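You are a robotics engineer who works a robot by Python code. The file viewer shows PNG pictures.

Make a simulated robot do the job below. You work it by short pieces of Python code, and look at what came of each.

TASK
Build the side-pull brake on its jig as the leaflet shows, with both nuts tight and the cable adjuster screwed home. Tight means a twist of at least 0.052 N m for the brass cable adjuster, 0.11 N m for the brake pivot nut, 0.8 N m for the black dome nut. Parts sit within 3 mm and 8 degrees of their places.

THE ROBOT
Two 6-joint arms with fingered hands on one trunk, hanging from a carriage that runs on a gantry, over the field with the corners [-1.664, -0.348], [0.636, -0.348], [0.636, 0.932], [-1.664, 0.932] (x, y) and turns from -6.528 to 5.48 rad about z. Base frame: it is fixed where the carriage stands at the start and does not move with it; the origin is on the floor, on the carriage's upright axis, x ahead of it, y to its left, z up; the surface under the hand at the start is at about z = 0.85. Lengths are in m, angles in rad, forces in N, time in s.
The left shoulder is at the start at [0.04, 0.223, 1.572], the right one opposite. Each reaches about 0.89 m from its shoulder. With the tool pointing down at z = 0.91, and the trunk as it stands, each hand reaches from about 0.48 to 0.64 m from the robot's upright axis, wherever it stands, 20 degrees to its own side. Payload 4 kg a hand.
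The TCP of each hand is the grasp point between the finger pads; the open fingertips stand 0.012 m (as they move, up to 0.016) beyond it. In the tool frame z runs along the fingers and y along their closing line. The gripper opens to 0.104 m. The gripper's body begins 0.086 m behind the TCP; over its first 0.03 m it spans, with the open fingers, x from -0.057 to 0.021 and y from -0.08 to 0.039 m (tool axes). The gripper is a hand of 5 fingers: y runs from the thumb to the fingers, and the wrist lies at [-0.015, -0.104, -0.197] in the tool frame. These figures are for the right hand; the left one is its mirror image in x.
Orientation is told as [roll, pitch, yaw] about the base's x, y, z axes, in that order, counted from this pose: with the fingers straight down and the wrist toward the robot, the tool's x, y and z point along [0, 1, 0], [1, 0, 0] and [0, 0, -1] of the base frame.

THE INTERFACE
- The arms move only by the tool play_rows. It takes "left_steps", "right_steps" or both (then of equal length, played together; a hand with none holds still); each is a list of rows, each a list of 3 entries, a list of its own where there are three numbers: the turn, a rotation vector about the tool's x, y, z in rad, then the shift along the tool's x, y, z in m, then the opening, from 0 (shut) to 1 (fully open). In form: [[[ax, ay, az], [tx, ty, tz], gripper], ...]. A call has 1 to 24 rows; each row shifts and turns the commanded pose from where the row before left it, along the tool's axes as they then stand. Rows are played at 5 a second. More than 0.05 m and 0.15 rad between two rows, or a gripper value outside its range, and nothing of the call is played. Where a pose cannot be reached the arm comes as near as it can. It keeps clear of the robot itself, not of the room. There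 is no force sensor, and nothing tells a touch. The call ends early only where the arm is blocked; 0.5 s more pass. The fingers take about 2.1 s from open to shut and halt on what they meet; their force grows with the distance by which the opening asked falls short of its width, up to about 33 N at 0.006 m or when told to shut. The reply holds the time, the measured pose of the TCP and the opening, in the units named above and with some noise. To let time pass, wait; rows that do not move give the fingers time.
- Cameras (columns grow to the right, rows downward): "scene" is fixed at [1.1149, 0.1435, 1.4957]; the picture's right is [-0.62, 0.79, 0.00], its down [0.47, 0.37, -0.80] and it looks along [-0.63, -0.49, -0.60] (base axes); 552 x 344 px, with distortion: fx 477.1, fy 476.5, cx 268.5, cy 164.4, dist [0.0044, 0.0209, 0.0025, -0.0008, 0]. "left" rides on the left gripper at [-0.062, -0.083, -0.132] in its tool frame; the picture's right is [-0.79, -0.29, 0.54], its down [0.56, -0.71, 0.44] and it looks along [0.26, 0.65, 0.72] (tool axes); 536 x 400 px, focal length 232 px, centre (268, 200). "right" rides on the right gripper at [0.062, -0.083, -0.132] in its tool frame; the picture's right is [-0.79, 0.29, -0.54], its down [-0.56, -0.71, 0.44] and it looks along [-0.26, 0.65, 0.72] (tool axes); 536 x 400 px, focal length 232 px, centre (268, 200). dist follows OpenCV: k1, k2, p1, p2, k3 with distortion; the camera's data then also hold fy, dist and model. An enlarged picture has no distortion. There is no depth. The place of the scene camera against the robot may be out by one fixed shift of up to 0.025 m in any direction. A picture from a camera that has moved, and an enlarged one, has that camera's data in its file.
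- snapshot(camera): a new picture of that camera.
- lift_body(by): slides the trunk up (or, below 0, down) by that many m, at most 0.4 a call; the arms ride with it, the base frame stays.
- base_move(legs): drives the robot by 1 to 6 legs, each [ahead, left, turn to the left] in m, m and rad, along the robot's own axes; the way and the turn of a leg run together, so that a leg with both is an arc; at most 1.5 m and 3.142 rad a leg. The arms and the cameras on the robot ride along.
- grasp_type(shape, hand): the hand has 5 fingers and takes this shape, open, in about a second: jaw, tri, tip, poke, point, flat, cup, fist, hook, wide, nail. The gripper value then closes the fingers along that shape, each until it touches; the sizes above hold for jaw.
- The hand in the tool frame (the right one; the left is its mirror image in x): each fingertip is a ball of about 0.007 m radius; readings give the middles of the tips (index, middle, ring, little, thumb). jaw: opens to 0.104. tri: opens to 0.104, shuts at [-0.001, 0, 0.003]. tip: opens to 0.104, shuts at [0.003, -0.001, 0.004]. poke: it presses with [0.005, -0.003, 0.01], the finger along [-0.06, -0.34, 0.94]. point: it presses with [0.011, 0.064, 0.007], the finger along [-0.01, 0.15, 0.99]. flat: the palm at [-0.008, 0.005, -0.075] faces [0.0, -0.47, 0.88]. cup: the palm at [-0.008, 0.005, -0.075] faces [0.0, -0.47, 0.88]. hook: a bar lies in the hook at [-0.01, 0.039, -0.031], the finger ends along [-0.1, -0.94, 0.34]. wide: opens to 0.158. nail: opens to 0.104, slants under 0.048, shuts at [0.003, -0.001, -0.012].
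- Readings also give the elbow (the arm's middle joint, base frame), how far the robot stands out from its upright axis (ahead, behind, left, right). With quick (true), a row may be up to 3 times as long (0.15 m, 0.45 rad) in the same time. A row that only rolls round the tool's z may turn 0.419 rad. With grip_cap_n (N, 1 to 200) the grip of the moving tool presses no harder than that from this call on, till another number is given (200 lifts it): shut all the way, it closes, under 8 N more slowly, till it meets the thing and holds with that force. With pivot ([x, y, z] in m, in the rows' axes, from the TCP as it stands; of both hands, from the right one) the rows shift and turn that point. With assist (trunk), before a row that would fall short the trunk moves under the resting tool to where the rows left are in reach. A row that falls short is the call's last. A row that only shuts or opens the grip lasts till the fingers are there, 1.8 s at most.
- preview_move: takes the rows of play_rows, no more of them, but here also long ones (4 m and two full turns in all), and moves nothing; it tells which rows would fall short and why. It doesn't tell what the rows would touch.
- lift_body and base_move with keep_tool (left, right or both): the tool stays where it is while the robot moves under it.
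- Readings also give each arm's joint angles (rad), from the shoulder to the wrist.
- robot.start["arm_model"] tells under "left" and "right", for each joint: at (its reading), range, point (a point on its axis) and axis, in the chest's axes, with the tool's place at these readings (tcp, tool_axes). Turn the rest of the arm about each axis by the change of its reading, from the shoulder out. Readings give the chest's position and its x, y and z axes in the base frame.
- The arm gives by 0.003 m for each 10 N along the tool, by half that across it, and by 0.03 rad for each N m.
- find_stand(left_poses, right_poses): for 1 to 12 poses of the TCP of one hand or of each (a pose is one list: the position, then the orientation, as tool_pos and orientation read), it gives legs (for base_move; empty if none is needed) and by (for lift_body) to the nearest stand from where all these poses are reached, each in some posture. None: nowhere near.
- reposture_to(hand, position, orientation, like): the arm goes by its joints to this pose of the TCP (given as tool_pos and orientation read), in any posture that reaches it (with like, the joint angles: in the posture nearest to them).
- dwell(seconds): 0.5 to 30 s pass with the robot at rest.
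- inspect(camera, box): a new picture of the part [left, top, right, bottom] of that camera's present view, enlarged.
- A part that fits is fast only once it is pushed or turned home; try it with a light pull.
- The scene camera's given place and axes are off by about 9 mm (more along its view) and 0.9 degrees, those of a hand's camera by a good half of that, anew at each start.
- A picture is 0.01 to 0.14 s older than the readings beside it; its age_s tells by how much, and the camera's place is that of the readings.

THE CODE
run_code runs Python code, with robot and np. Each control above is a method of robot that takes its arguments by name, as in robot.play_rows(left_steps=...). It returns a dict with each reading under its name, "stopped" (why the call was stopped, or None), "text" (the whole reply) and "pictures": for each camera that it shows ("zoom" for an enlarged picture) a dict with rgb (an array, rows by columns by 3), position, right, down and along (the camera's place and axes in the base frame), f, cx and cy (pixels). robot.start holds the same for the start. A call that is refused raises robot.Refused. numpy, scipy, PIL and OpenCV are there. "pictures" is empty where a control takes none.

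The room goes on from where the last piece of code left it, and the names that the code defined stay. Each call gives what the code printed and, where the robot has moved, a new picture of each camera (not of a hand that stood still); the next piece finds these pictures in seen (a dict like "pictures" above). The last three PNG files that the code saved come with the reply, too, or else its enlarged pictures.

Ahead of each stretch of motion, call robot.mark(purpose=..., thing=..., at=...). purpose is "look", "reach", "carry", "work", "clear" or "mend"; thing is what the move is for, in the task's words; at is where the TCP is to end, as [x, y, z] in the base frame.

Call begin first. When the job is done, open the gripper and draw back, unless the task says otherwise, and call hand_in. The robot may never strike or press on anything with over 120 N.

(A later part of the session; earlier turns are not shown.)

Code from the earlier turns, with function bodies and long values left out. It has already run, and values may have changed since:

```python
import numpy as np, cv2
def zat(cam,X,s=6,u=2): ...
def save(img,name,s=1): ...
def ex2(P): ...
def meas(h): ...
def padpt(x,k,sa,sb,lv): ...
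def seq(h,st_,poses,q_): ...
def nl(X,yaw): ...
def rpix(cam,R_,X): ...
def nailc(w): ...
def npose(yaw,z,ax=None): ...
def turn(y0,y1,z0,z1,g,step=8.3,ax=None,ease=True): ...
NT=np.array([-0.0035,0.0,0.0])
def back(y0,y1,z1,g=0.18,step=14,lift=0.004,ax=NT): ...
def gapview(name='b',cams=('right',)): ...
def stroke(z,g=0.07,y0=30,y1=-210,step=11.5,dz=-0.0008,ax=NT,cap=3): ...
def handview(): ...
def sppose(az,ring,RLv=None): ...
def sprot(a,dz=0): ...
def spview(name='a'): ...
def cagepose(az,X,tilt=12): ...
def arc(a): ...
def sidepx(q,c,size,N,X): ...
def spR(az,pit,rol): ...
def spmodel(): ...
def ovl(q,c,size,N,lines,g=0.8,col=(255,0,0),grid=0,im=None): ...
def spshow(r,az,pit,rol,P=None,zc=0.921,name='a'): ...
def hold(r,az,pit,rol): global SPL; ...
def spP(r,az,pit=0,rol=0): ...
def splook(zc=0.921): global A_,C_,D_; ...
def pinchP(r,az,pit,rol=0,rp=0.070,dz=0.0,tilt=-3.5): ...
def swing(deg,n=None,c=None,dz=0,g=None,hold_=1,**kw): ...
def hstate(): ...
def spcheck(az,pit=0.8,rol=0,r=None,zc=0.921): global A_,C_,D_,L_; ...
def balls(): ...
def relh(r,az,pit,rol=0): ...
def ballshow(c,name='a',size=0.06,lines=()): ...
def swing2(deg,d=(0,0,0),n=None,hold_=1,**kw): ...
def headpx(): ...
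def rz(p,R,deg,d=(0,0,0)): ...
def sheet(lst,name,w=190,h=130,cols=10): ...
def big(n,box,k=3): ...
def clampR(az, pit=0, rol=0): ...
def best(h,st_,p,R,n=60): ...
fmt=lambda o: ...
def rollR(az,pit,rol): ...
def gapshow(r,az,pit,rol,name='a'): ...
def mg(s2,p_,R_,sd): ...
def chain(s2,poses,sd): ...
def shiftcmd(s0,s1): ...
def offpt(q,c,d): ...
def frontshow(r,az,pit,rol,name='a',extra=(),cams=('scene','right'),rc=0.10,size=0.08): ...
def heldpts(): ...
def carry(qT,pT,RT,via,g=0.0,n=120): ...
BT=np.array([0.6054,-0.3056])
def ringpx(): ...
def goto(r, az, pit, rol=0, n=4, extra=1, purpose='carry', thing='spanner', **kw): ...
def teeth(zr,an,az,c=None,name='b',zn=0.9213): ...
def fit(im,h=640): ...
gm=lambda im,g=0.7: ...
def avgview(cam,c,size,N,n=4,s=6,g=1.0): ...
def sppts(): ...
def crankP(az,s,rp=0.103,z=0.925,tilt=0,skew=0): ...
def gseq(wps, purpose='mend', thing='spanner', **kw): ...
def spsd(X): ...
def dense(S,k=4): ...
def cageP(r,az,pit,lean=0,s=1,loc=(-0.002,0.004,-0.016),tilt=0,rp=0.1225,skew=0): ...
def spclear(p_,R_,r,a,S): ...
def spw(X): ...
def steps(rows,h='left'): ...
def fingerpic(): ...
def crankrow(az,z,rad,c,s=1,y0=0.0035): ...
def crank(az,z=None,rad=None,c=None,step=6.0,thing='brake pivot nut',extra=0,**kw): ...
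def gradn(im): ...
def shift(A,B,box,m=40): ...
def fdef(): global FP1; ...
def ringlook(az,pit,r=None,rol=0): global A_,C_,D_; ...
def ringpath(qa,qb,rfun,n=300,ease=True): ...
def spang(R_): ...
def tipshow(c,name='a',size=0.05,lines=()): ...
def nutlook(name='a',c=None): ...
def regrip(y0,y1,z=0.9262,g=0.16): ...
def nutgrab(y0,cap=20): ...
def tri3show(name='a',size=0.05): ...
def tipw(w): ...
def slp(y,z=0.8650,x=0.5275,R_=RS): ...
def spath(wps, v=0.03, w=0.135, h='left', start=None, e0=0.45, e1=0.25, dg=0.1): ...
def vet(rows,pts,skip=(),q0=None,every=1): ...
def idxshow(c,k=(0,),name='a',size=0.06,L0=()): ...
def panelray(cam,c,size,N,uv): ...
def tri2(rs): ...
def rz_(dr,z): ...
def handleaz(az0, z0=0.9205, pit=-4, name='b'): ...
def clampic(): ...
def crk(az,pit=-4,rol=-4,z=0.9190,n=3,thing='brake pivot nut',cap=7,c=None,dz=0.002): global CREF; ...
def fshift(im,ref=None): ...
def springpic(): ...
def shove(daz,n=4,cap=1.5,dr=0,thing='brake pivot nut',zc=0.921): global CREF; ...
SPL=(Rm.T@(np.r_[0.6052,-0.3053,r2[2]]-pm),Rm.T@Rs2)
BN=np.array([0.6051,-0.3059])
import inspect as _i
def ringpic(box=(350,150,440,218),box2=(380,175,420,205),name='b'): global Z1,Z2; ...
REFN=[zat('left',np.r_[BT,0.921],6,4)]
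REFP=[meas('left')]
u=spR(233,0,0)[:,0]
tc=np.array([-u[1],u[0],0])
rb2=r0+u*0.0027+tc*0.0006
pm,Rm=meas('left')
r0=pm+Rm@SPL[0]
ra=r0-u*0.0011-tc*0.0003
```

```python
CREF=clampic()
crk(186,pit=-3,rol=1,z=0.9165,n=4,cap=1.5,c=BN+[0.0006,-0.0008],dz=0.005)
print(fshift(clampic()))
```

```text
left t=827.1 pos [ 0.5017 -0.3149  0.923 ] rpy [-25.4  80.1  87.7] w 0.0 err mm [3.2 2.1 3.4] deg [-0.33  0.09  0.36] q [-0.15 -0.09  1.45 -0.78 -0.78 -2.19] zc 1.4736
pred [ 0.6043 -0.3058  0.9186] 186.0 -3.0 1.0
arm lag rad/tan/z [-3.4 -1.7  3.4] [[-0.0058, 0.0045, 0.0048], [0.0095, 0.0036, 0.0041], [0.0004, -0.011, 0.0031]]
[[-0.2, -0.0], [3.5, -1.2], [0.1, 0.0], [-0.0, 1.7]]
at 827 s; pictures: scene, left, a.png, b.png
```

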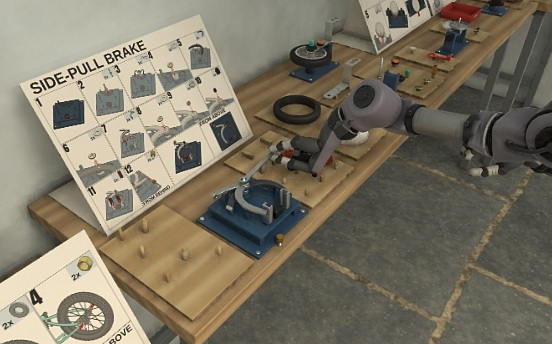

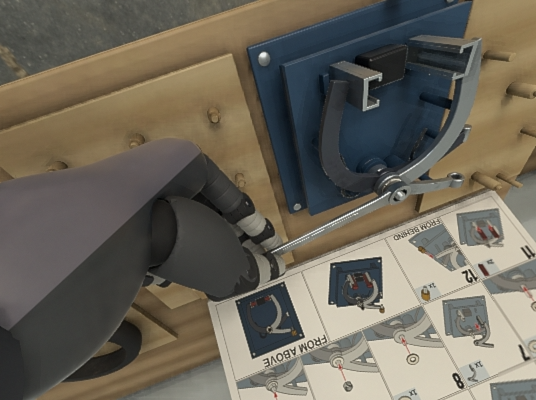

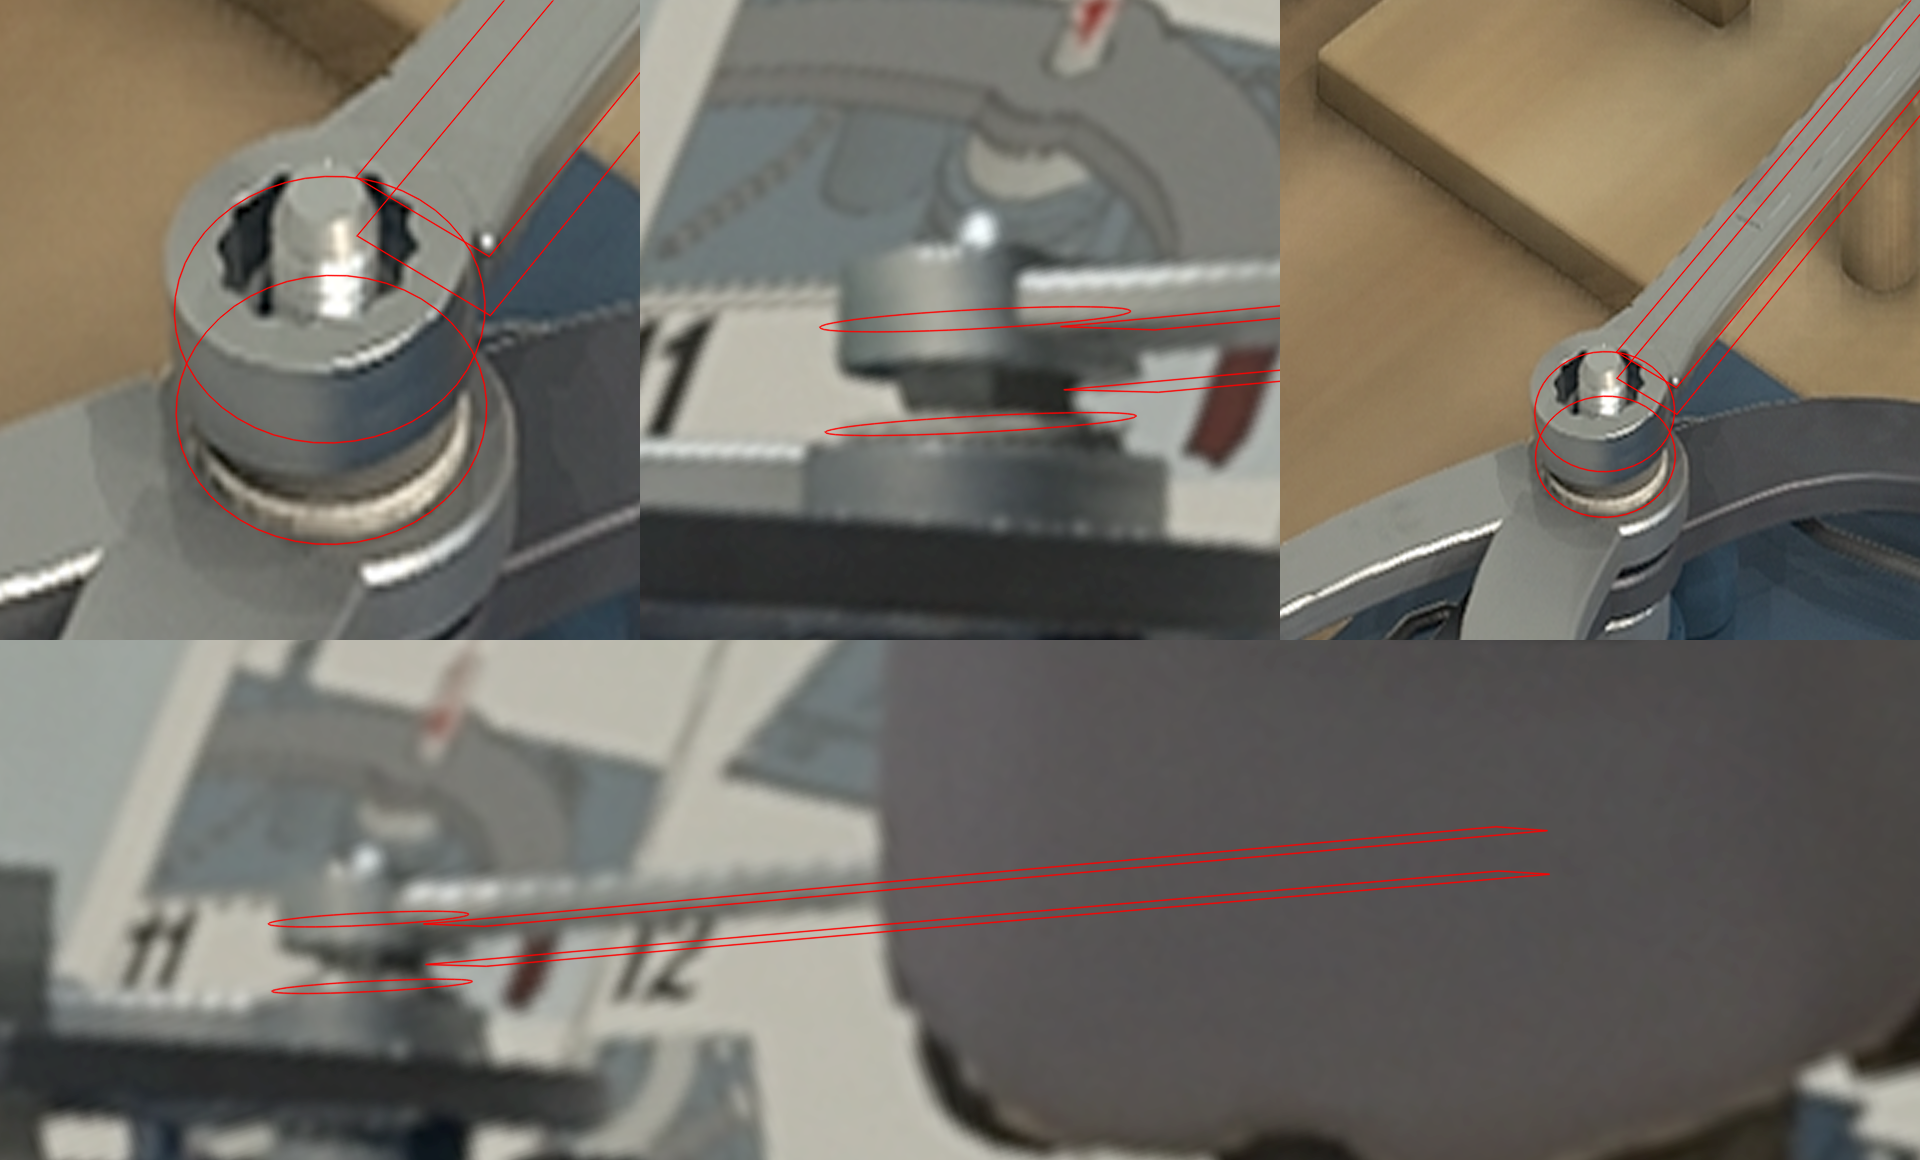

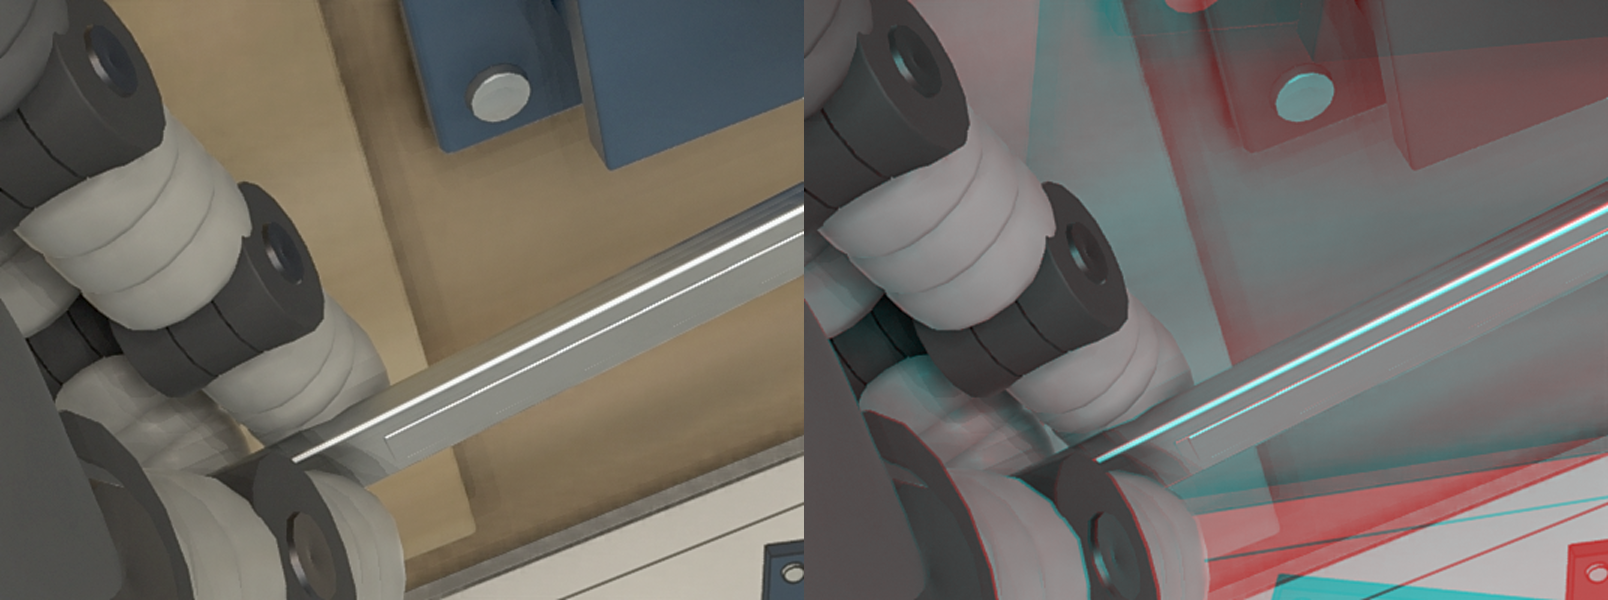

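```python
c=np.r_[BT,0.920]
Cr=zat('right',c,6,6); Ll=zat('left',c,6,3); Sc=zat('scene',c,6,4)
save(np.hstack([ovl(Cr,c,0.026,640,[],g=0.5),ovl(Ll,c,0.026,640,[],g=0.55),ovl(Sc,c,0.026,640,[],g=0.55)]),'a')
```

```text
at 827 s; pictures: a.png
```

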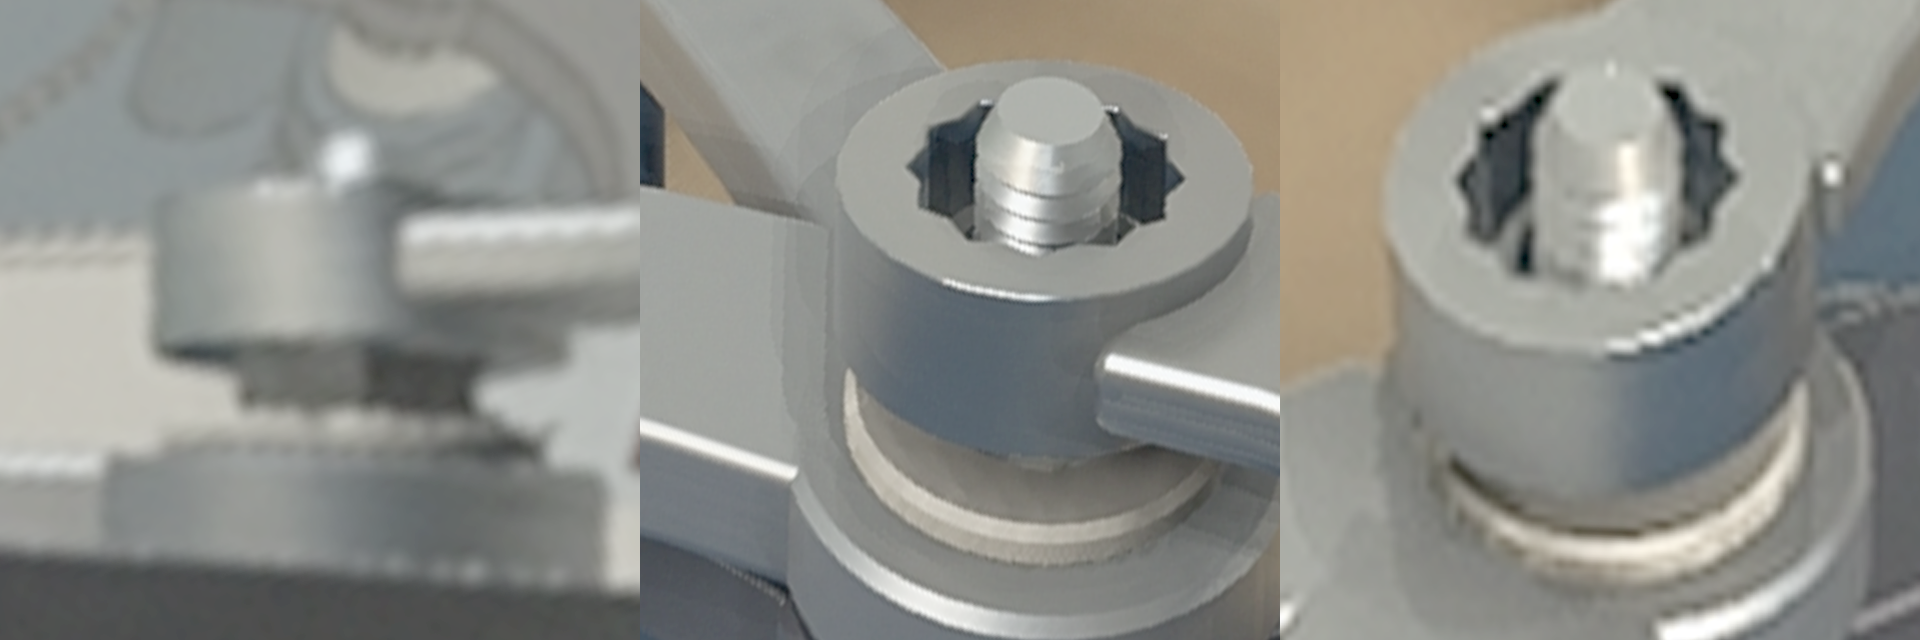

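```python
CREF=clampic()
crk(176,pit=-2.5,rol=1,z=0.9160,n=3,cap=1.5,c=BN+[0.0002,-0.0002],dz=0.005)
print(fshift(clampic()))
CREF=clampic()
pm,Rm=meas('left'); r0=pm+Rm@SPL[0]
crk(166,pit=-2,rol=1,z=0.9160,n=3,cap=1.5,c=BN+[0.0004,-0.0002],dz=0.005)
print(fshift(clampic()))
```

```text
left t=828.3 pos [ 0.5019 -0.2955  0.9189] rpy [-29.2  79.9  73.9] w 0.0 err mm [2.7 3.1 2.7] deg [-0.28 -0.07  0.31] q [-0.26 -0.05  1.54 -0.64 -0.66 -2.4 ] zc 1.4736
pred [ 0.6046 -0.3045  0.9157] 176.0 -2.3 1.0
arm lag rad/tan/z [-2.5 -3.3  2.7] [[-0.0058, 0.0045, 0.0048], [0.0095, 0.0036, 0.0041], [0.0004, -0.011, 0.0031]]
[[0.0, 0.1], [-1.6, 1.1], [-0.1, 0.0], [0.5, 5.5]]
left t=829.3 pos [ 0.5059 -0.2802  0.9181] rpy [-30.5  79.9  62.7] w 0.0 err mm [3.1 1.8 2.2] deg [-0.21  0.    0.41] q [-0.34  0.    1.63 -0.43 -0.59 -2.65] zc 1.4736
pred [ 0.6055 -0.3067  0.9153] 166.1 -2.0 0.9
arm lag rad/tan/z [-2.6 -2.5  2.2] [[-0.0058, 0.0045, 0.0048], [0.0095, 0.0036, 0.0041], [0.0004, -0.011, 0.0031]]
[[-0.0, 0.0], [-0.2, 0.2], [0.1, -0.1], [0.7, -4.0]]
at 829 s; pictures: scene, left, a.png, b.png
```

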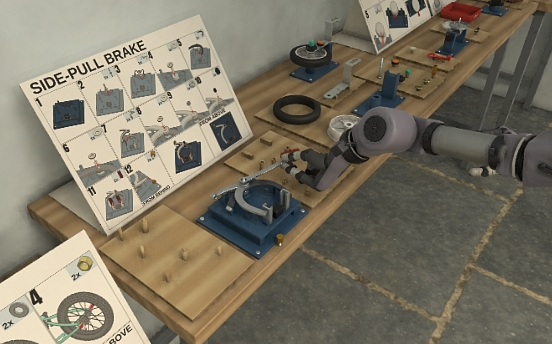

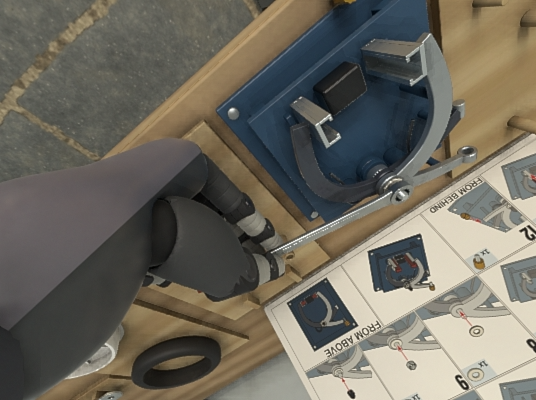

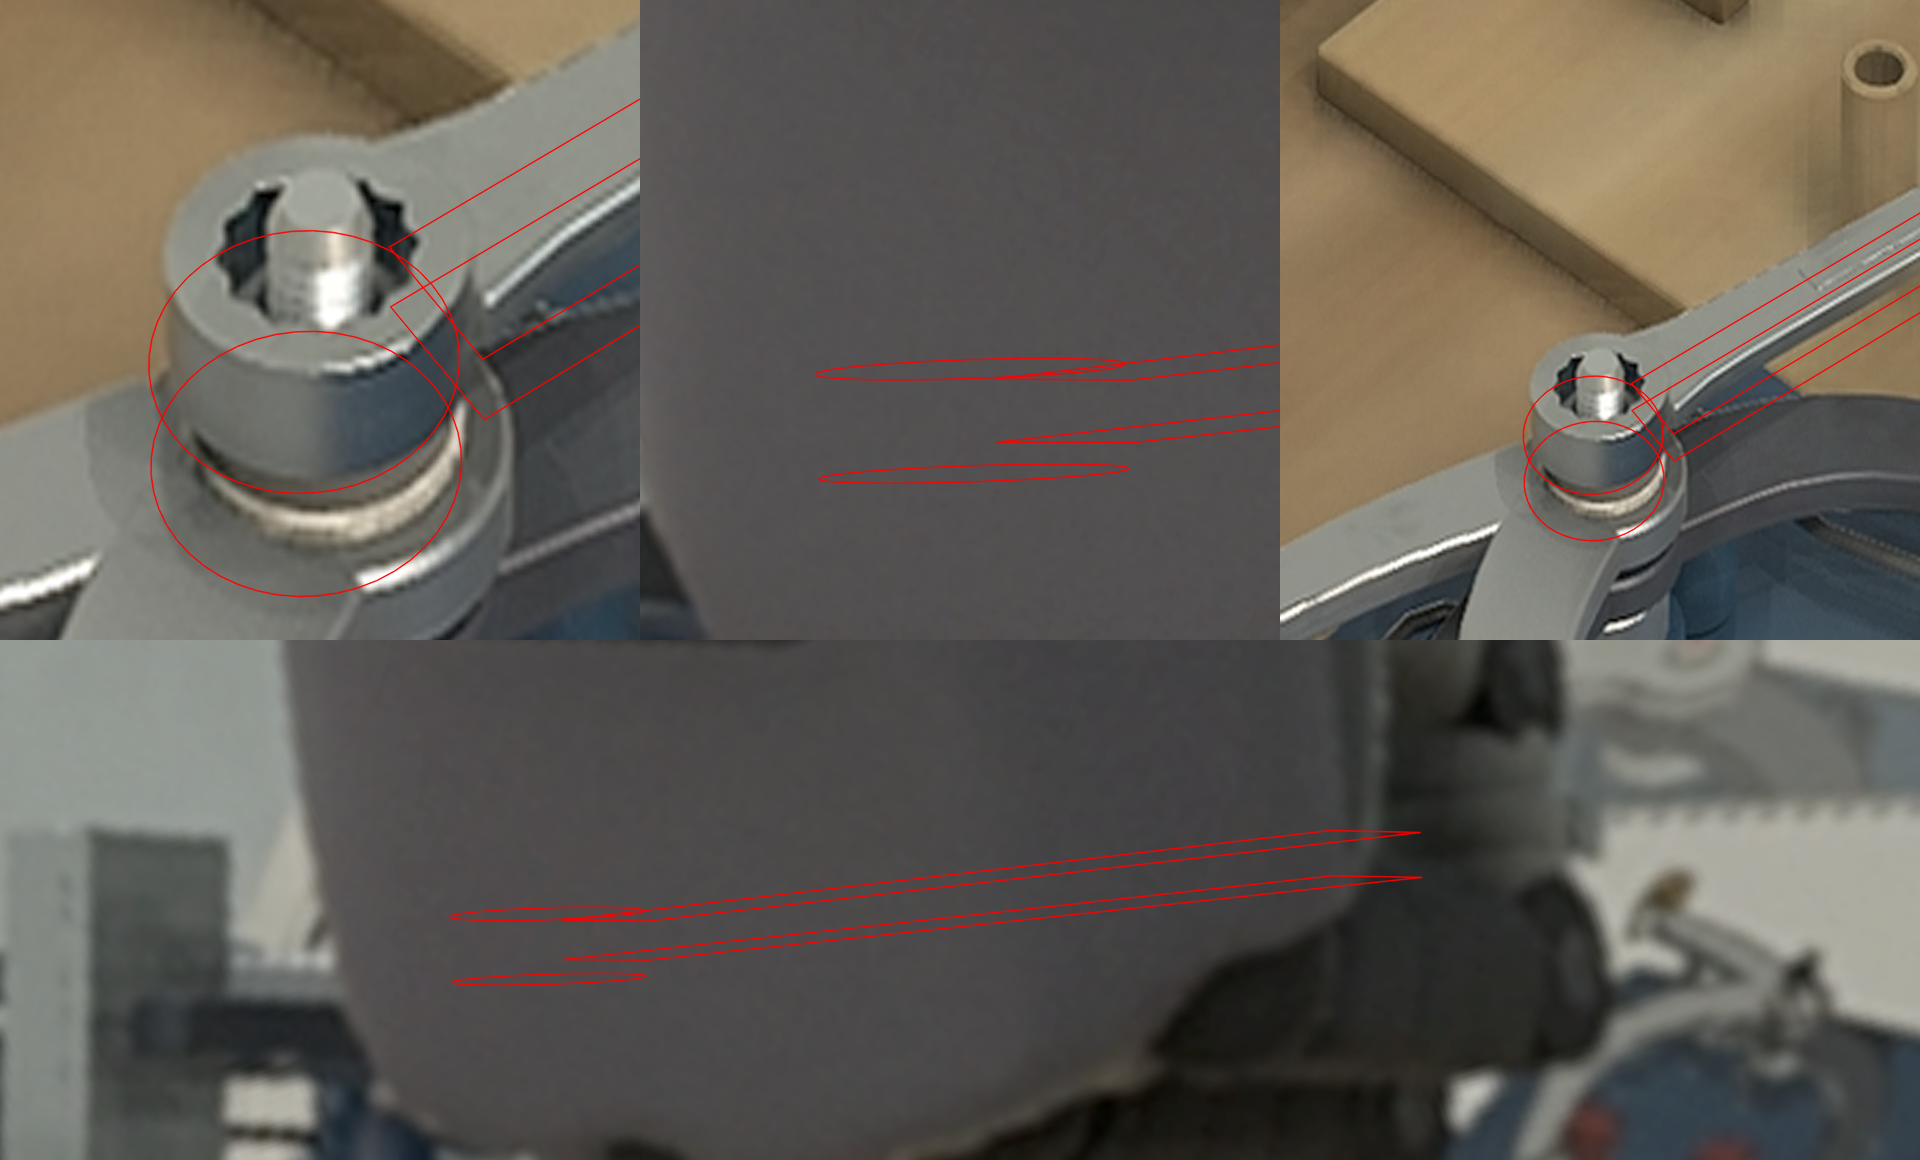

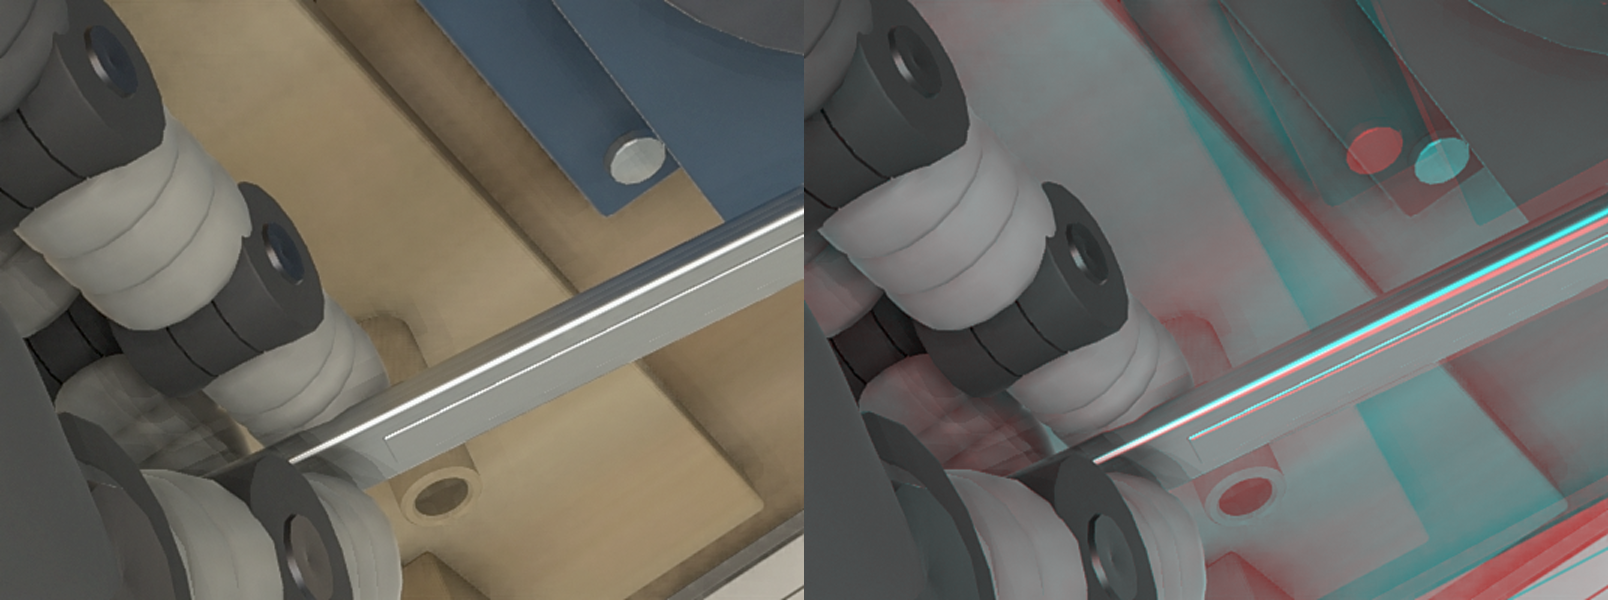

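```python
pR,RR=REFP[0]; rR=pR+RR@SPL[0]; aR=spang(RR); print(rR,aR)
c=np.array([0.6051,-0.3060]); ur=spR(169,0,0)[:2,0]
W=[(np.r_[c,0.919],167.5,0,1,2),(np.r_[c+ur*0.0005,0.925],168.5,3,1,2),(np.r_[c-ur*0.0005,0.930],169,4.5,1,2),(rR,*aR,2),(rR,*aR,1)]
gseq(W,purpose='work',thing='brake pivot nut',grip_cap_n=8)
REFN.append(zat('left',np.r_[BT,0.921],6,4)); REFP.append(meas('left'))
c=np.r_[BT,0.921]
a_=ovl(REFN[0],c,0.024,900,[],g=0.7); b_=ovl(REFN[1],c,0.024,900,[],g=0.7)
save(np.hstack([a_,b_]),'b'); splook(zc=0.926)
```

```text
[ 0.6058 -0.3114  0.9335] [169.2   3.9   0.1]
left t=831.2 pos [ 0.5054 -0.2895  0.9267] rpy [-54.6  76.5  42.2] w 0.0 err mm [3.  3.  3.5] deg [-0.15  0.09  0.35] q [-0.3  -0.04  1.57 -0.66 -0.63 -2.52] zc 1.4736
pred [ 0.606  -0.3105  0.9344] 169.2 3.8 0.0
at 831 s; pictures: scene, left, b.png, a.png
```

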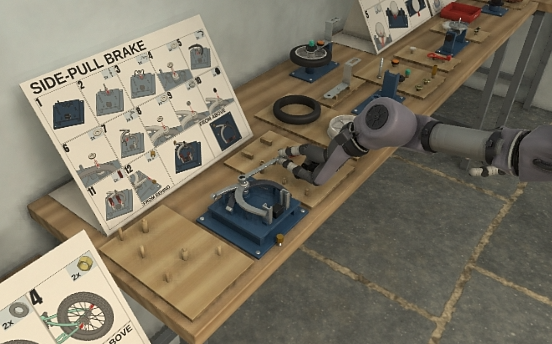

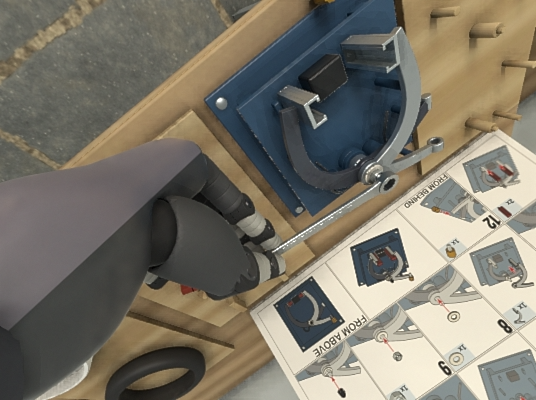

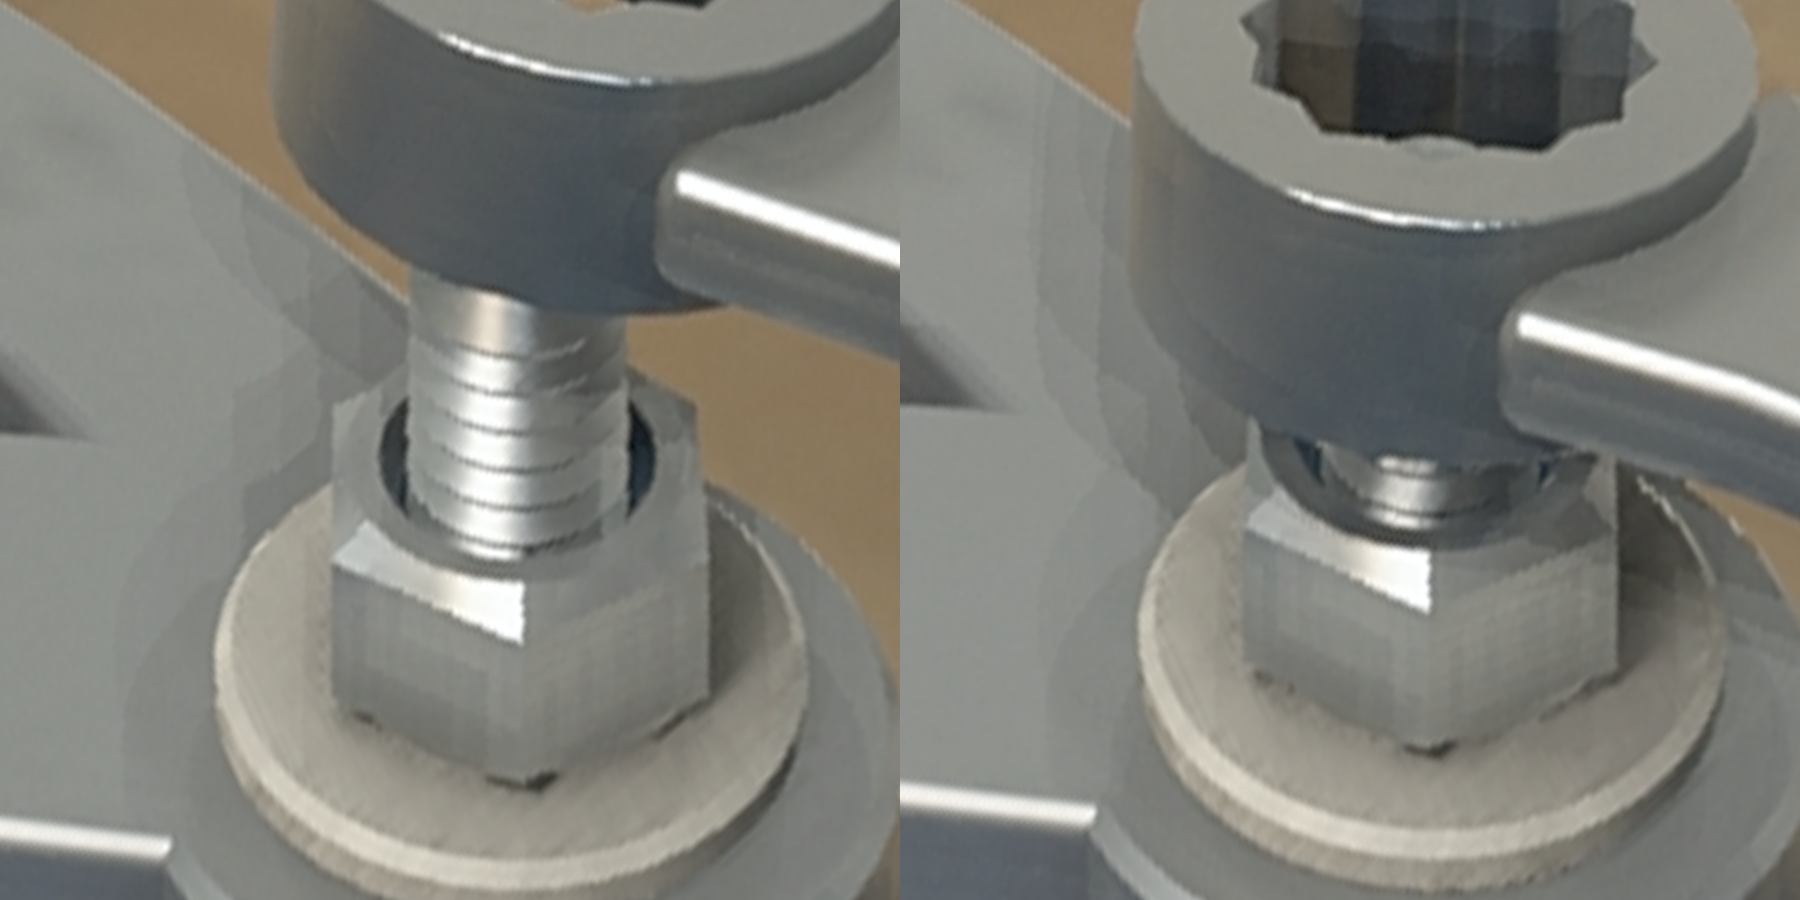

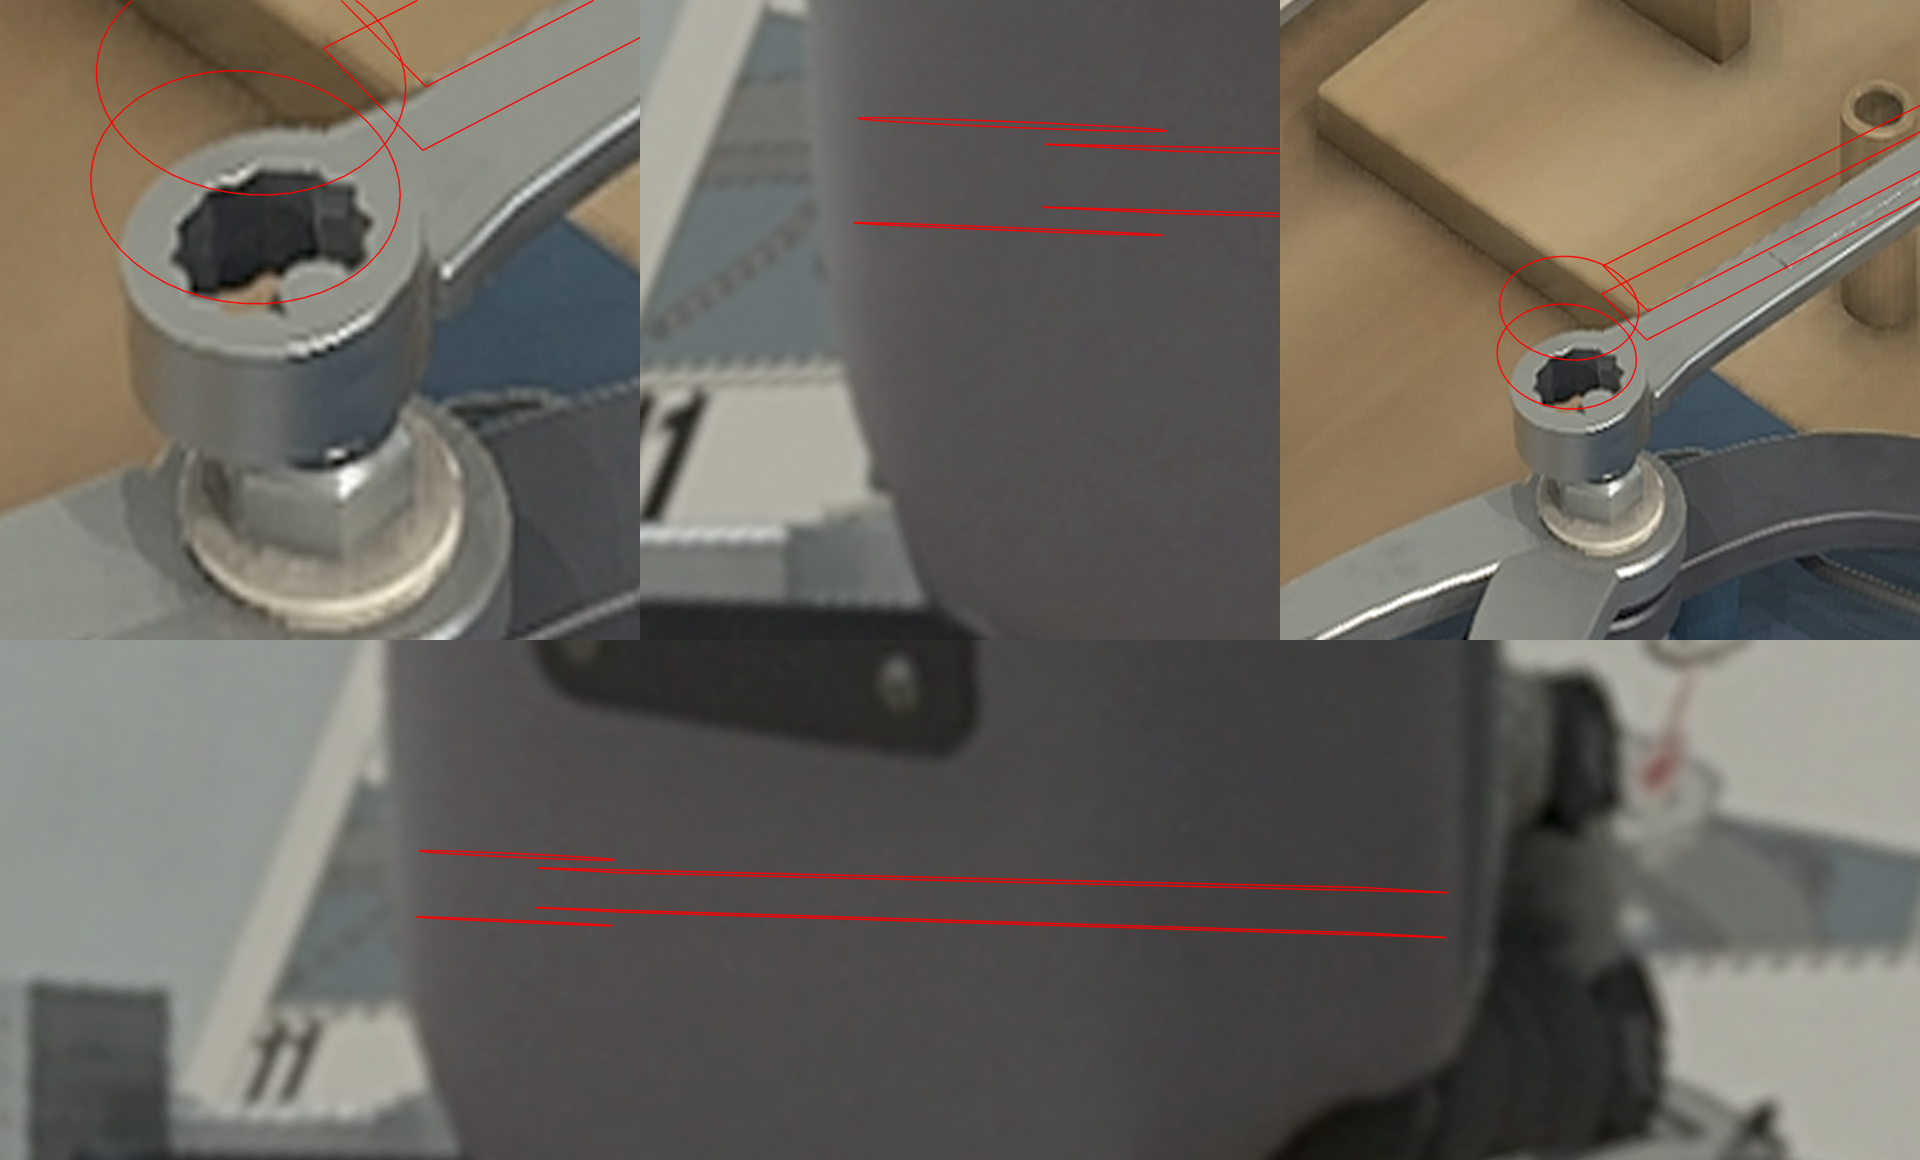

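```python
c=np.r_[BT,0.919]
A0=ovl(REFN[0],c,0.026,1040,[],g=0.7); A1=ovl(REFN[1],c,0.026,1040,[],g=0.7)
g0=cv2.GaussianBlur(cv2.cvtColor(A0,cv2.COLOR_RGB2GRAY).astype(np.float32),(0,0),2); g1=cv2.GaussianBlur(cv2.cvtColor(A1,cv2.COLOR_RGB2GRAY).astype(np.float32),(0,0),2)
# register on the washer rim and the hub
m=np.zeros(g0.shape,np.uint8); m[620:1000,150:420]=1; m[850:1020,300:900]=1; m[720:900,820:930]=1
wp=np.array([[1,0,5],[0,1,-30]],np.float32)
m1=cv2.warpAffine(m,wp,m.shape[::-1])
cc,wp=cv2.findTransformECC(g0,g1,wp,cv2.MOTION_AFFINE,(3,200,1e-7),m1,5); print(cc,wp.round(4))
A1w=cv2.warpAffine(A1,wp,(1040,1040),flags=cv2.INTER_CUBIC|cv2.WARP_INVERSE_MAP)
mix=np.dstack([A0.mean(2),A1w.mean(2),A1w.mean(2)]).astype(np.uint8)
save(np.hstack([A0[400:,130:930],A1w[400:,130:930],mix[400:,130:930]]),'a')
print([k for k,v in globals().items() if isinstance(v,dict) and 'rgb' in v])
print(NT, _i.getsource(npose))
```

```text
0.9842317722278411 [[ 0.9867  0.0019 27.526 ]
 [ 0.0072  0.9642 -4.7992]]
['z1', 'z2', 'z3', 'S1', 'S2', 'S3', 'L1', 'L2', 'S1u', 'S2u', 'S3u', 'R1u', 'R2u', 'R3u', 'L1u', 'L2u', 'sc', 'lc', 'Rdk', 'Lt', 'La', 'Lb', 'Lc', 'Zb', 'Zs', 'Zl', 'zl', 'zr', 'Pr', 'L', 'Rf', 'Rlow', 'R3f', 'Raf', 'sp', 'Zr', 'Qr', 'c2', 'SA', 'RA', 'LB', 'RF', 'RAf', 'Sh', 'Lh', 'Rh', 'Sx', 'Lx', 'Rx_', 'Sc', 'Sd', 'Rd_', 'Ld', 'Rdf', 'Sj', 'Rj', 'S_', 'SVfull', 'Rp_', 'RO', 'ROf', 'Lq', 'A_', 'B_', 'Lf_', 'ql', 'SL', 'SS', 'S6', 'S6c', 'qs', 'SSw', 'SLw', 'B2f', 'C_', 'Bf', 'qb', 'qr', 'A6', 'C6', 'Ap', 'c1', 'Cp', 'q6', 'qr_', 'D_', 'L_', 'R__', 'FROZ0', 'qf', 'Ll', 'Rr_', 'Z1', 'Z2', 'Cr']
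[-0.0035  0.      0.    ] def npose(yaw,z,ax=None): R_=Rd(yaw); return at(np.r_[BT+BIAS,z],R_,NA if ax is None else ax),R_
at 831 s; pictures: none, as the robot has not moved
```

```python
wp=np.array([[1,0,12],[0,1,-32]],np.float32)
m1=cv2.warpAffine(m,wp,m.shape[::-1])
cc,wp=cv2.findTransformECC(g0,g1,wp,cv2.MOTION_TRANSLATION,(3,200,1e-7),m1,5); print(cc,wp.round(4))
A1w=cv2.warpAffine(A1,wp,(1040,1040),flags=cv2.INTER_CUBIC|cv2.WARP_INVERSE_MAP)
mix=np.dstack([A0.mean(2),A1w.mean(2),A1w.mean(2)]).astype(np.uint8)
save(np.hstack([A0[340:,230:930],A1w[340:,230:930]]),'a'); save(np.ascontiguousarray(mix[340:,130:1030]),'b')
```

```text
0.9738274671953332 [[  1.       0.      24.6893]
 [  0.       1.     -35.1086]]
at 831 s; pictures: a.png, b.png
```

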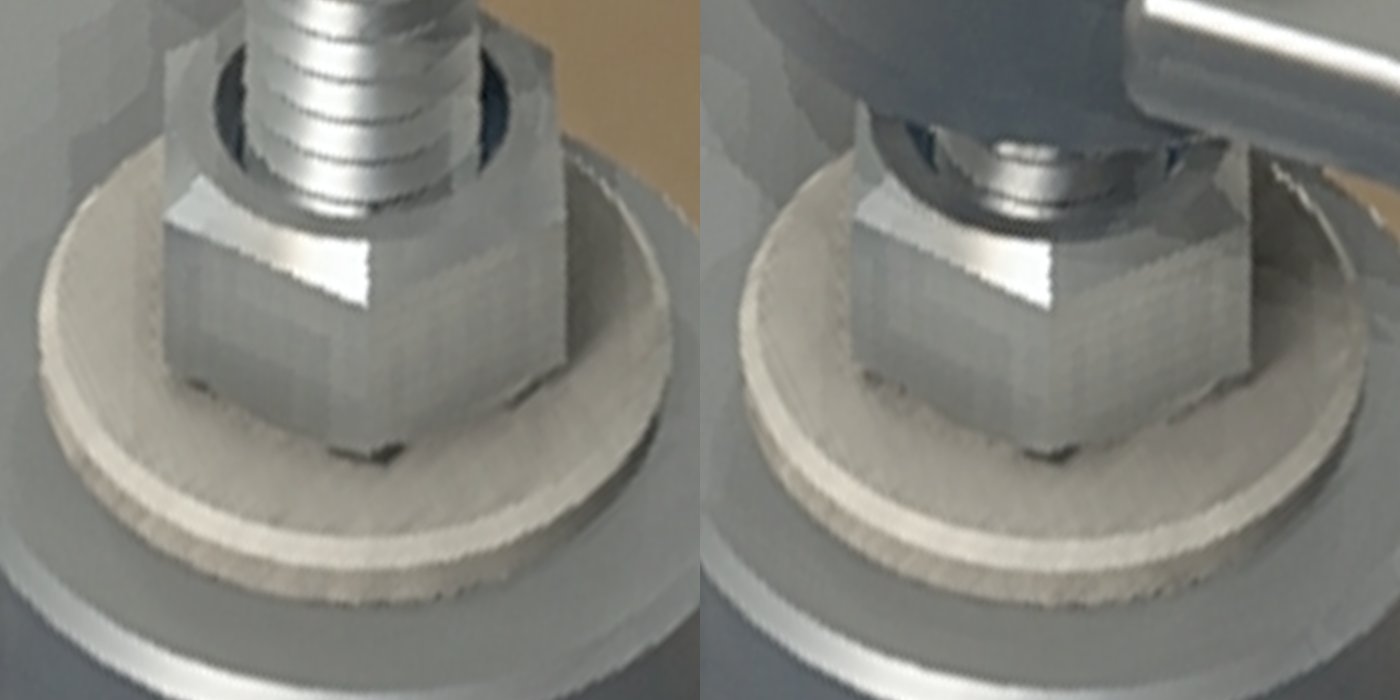

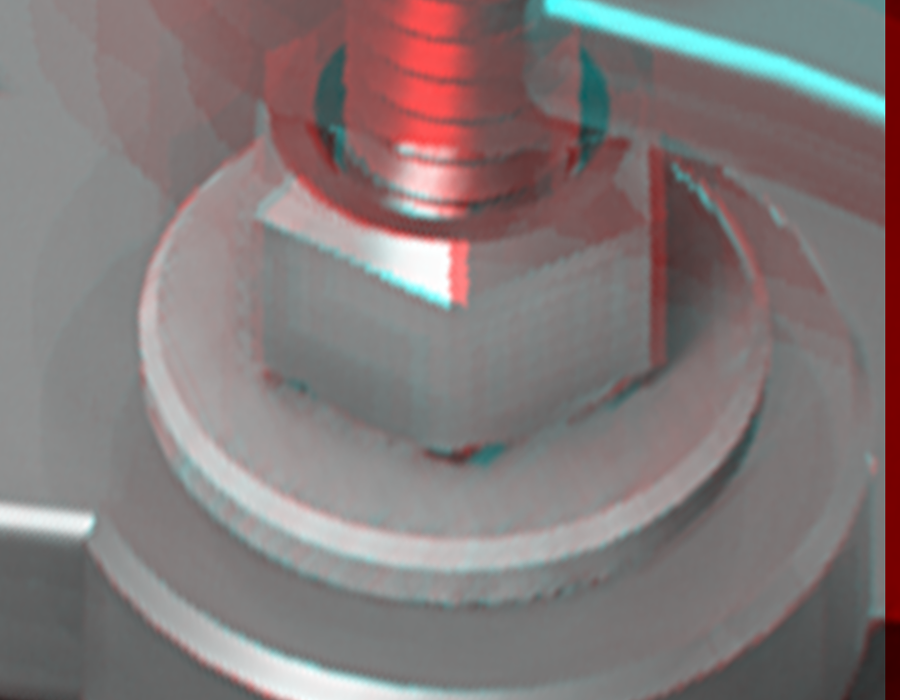

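```python
c=np.array([0.6050,-0.3075])
gseq([(np.r_[0.6052,-0.3085,0.941],172,3,0,2),(np.r_[c,0.941],192,-1,-1,3),(np.r_[0.6040,-0.3065,0.939],212,-5,-2,3),(np.r_[0.6030,-0.3060,0.937],228,-8,-1,3),(np.r_[0.6025,-0.3060,0.9365],232,-9,-1,2),(np.r_[0.6025,-0.3060,0.9365],232,-9,-1,1)],purpose='work',thing='brake pivot nut',grip_cap_n=8)
splook(zc=0.926)
c=np.r_[BT,0.900]
Cr=zat('right',c,6,5); Ll=zat('left',c,4,2); Sc=zat('scene',c,6,3)
save(np.hstack([ovl(Cr,c,0.07,640,[],g=0.5),ovl(Ll,c,0.07,640,[],g=0.55),ovl(Sc,c,0.07,640,[],g=0.55)]),'b')
```

```text
left t=834.3 pos [ 0.5427 -0.3863  0.9512] rpy [  4.1  77.4 162.2] w 0.0 err mm [3.6 3.5 2.3] deg [ 0.01 -0.05  0.16] q [ 0.38 -0.05  0.94 -0.78 -1.27 -1.5 ] zc 1.4736
pred [ 0.6072 -0.3072  0.936 ] 231.8 -8.9 -1.1
at 834 s; pictures: scene, left, a.png, b.png
```

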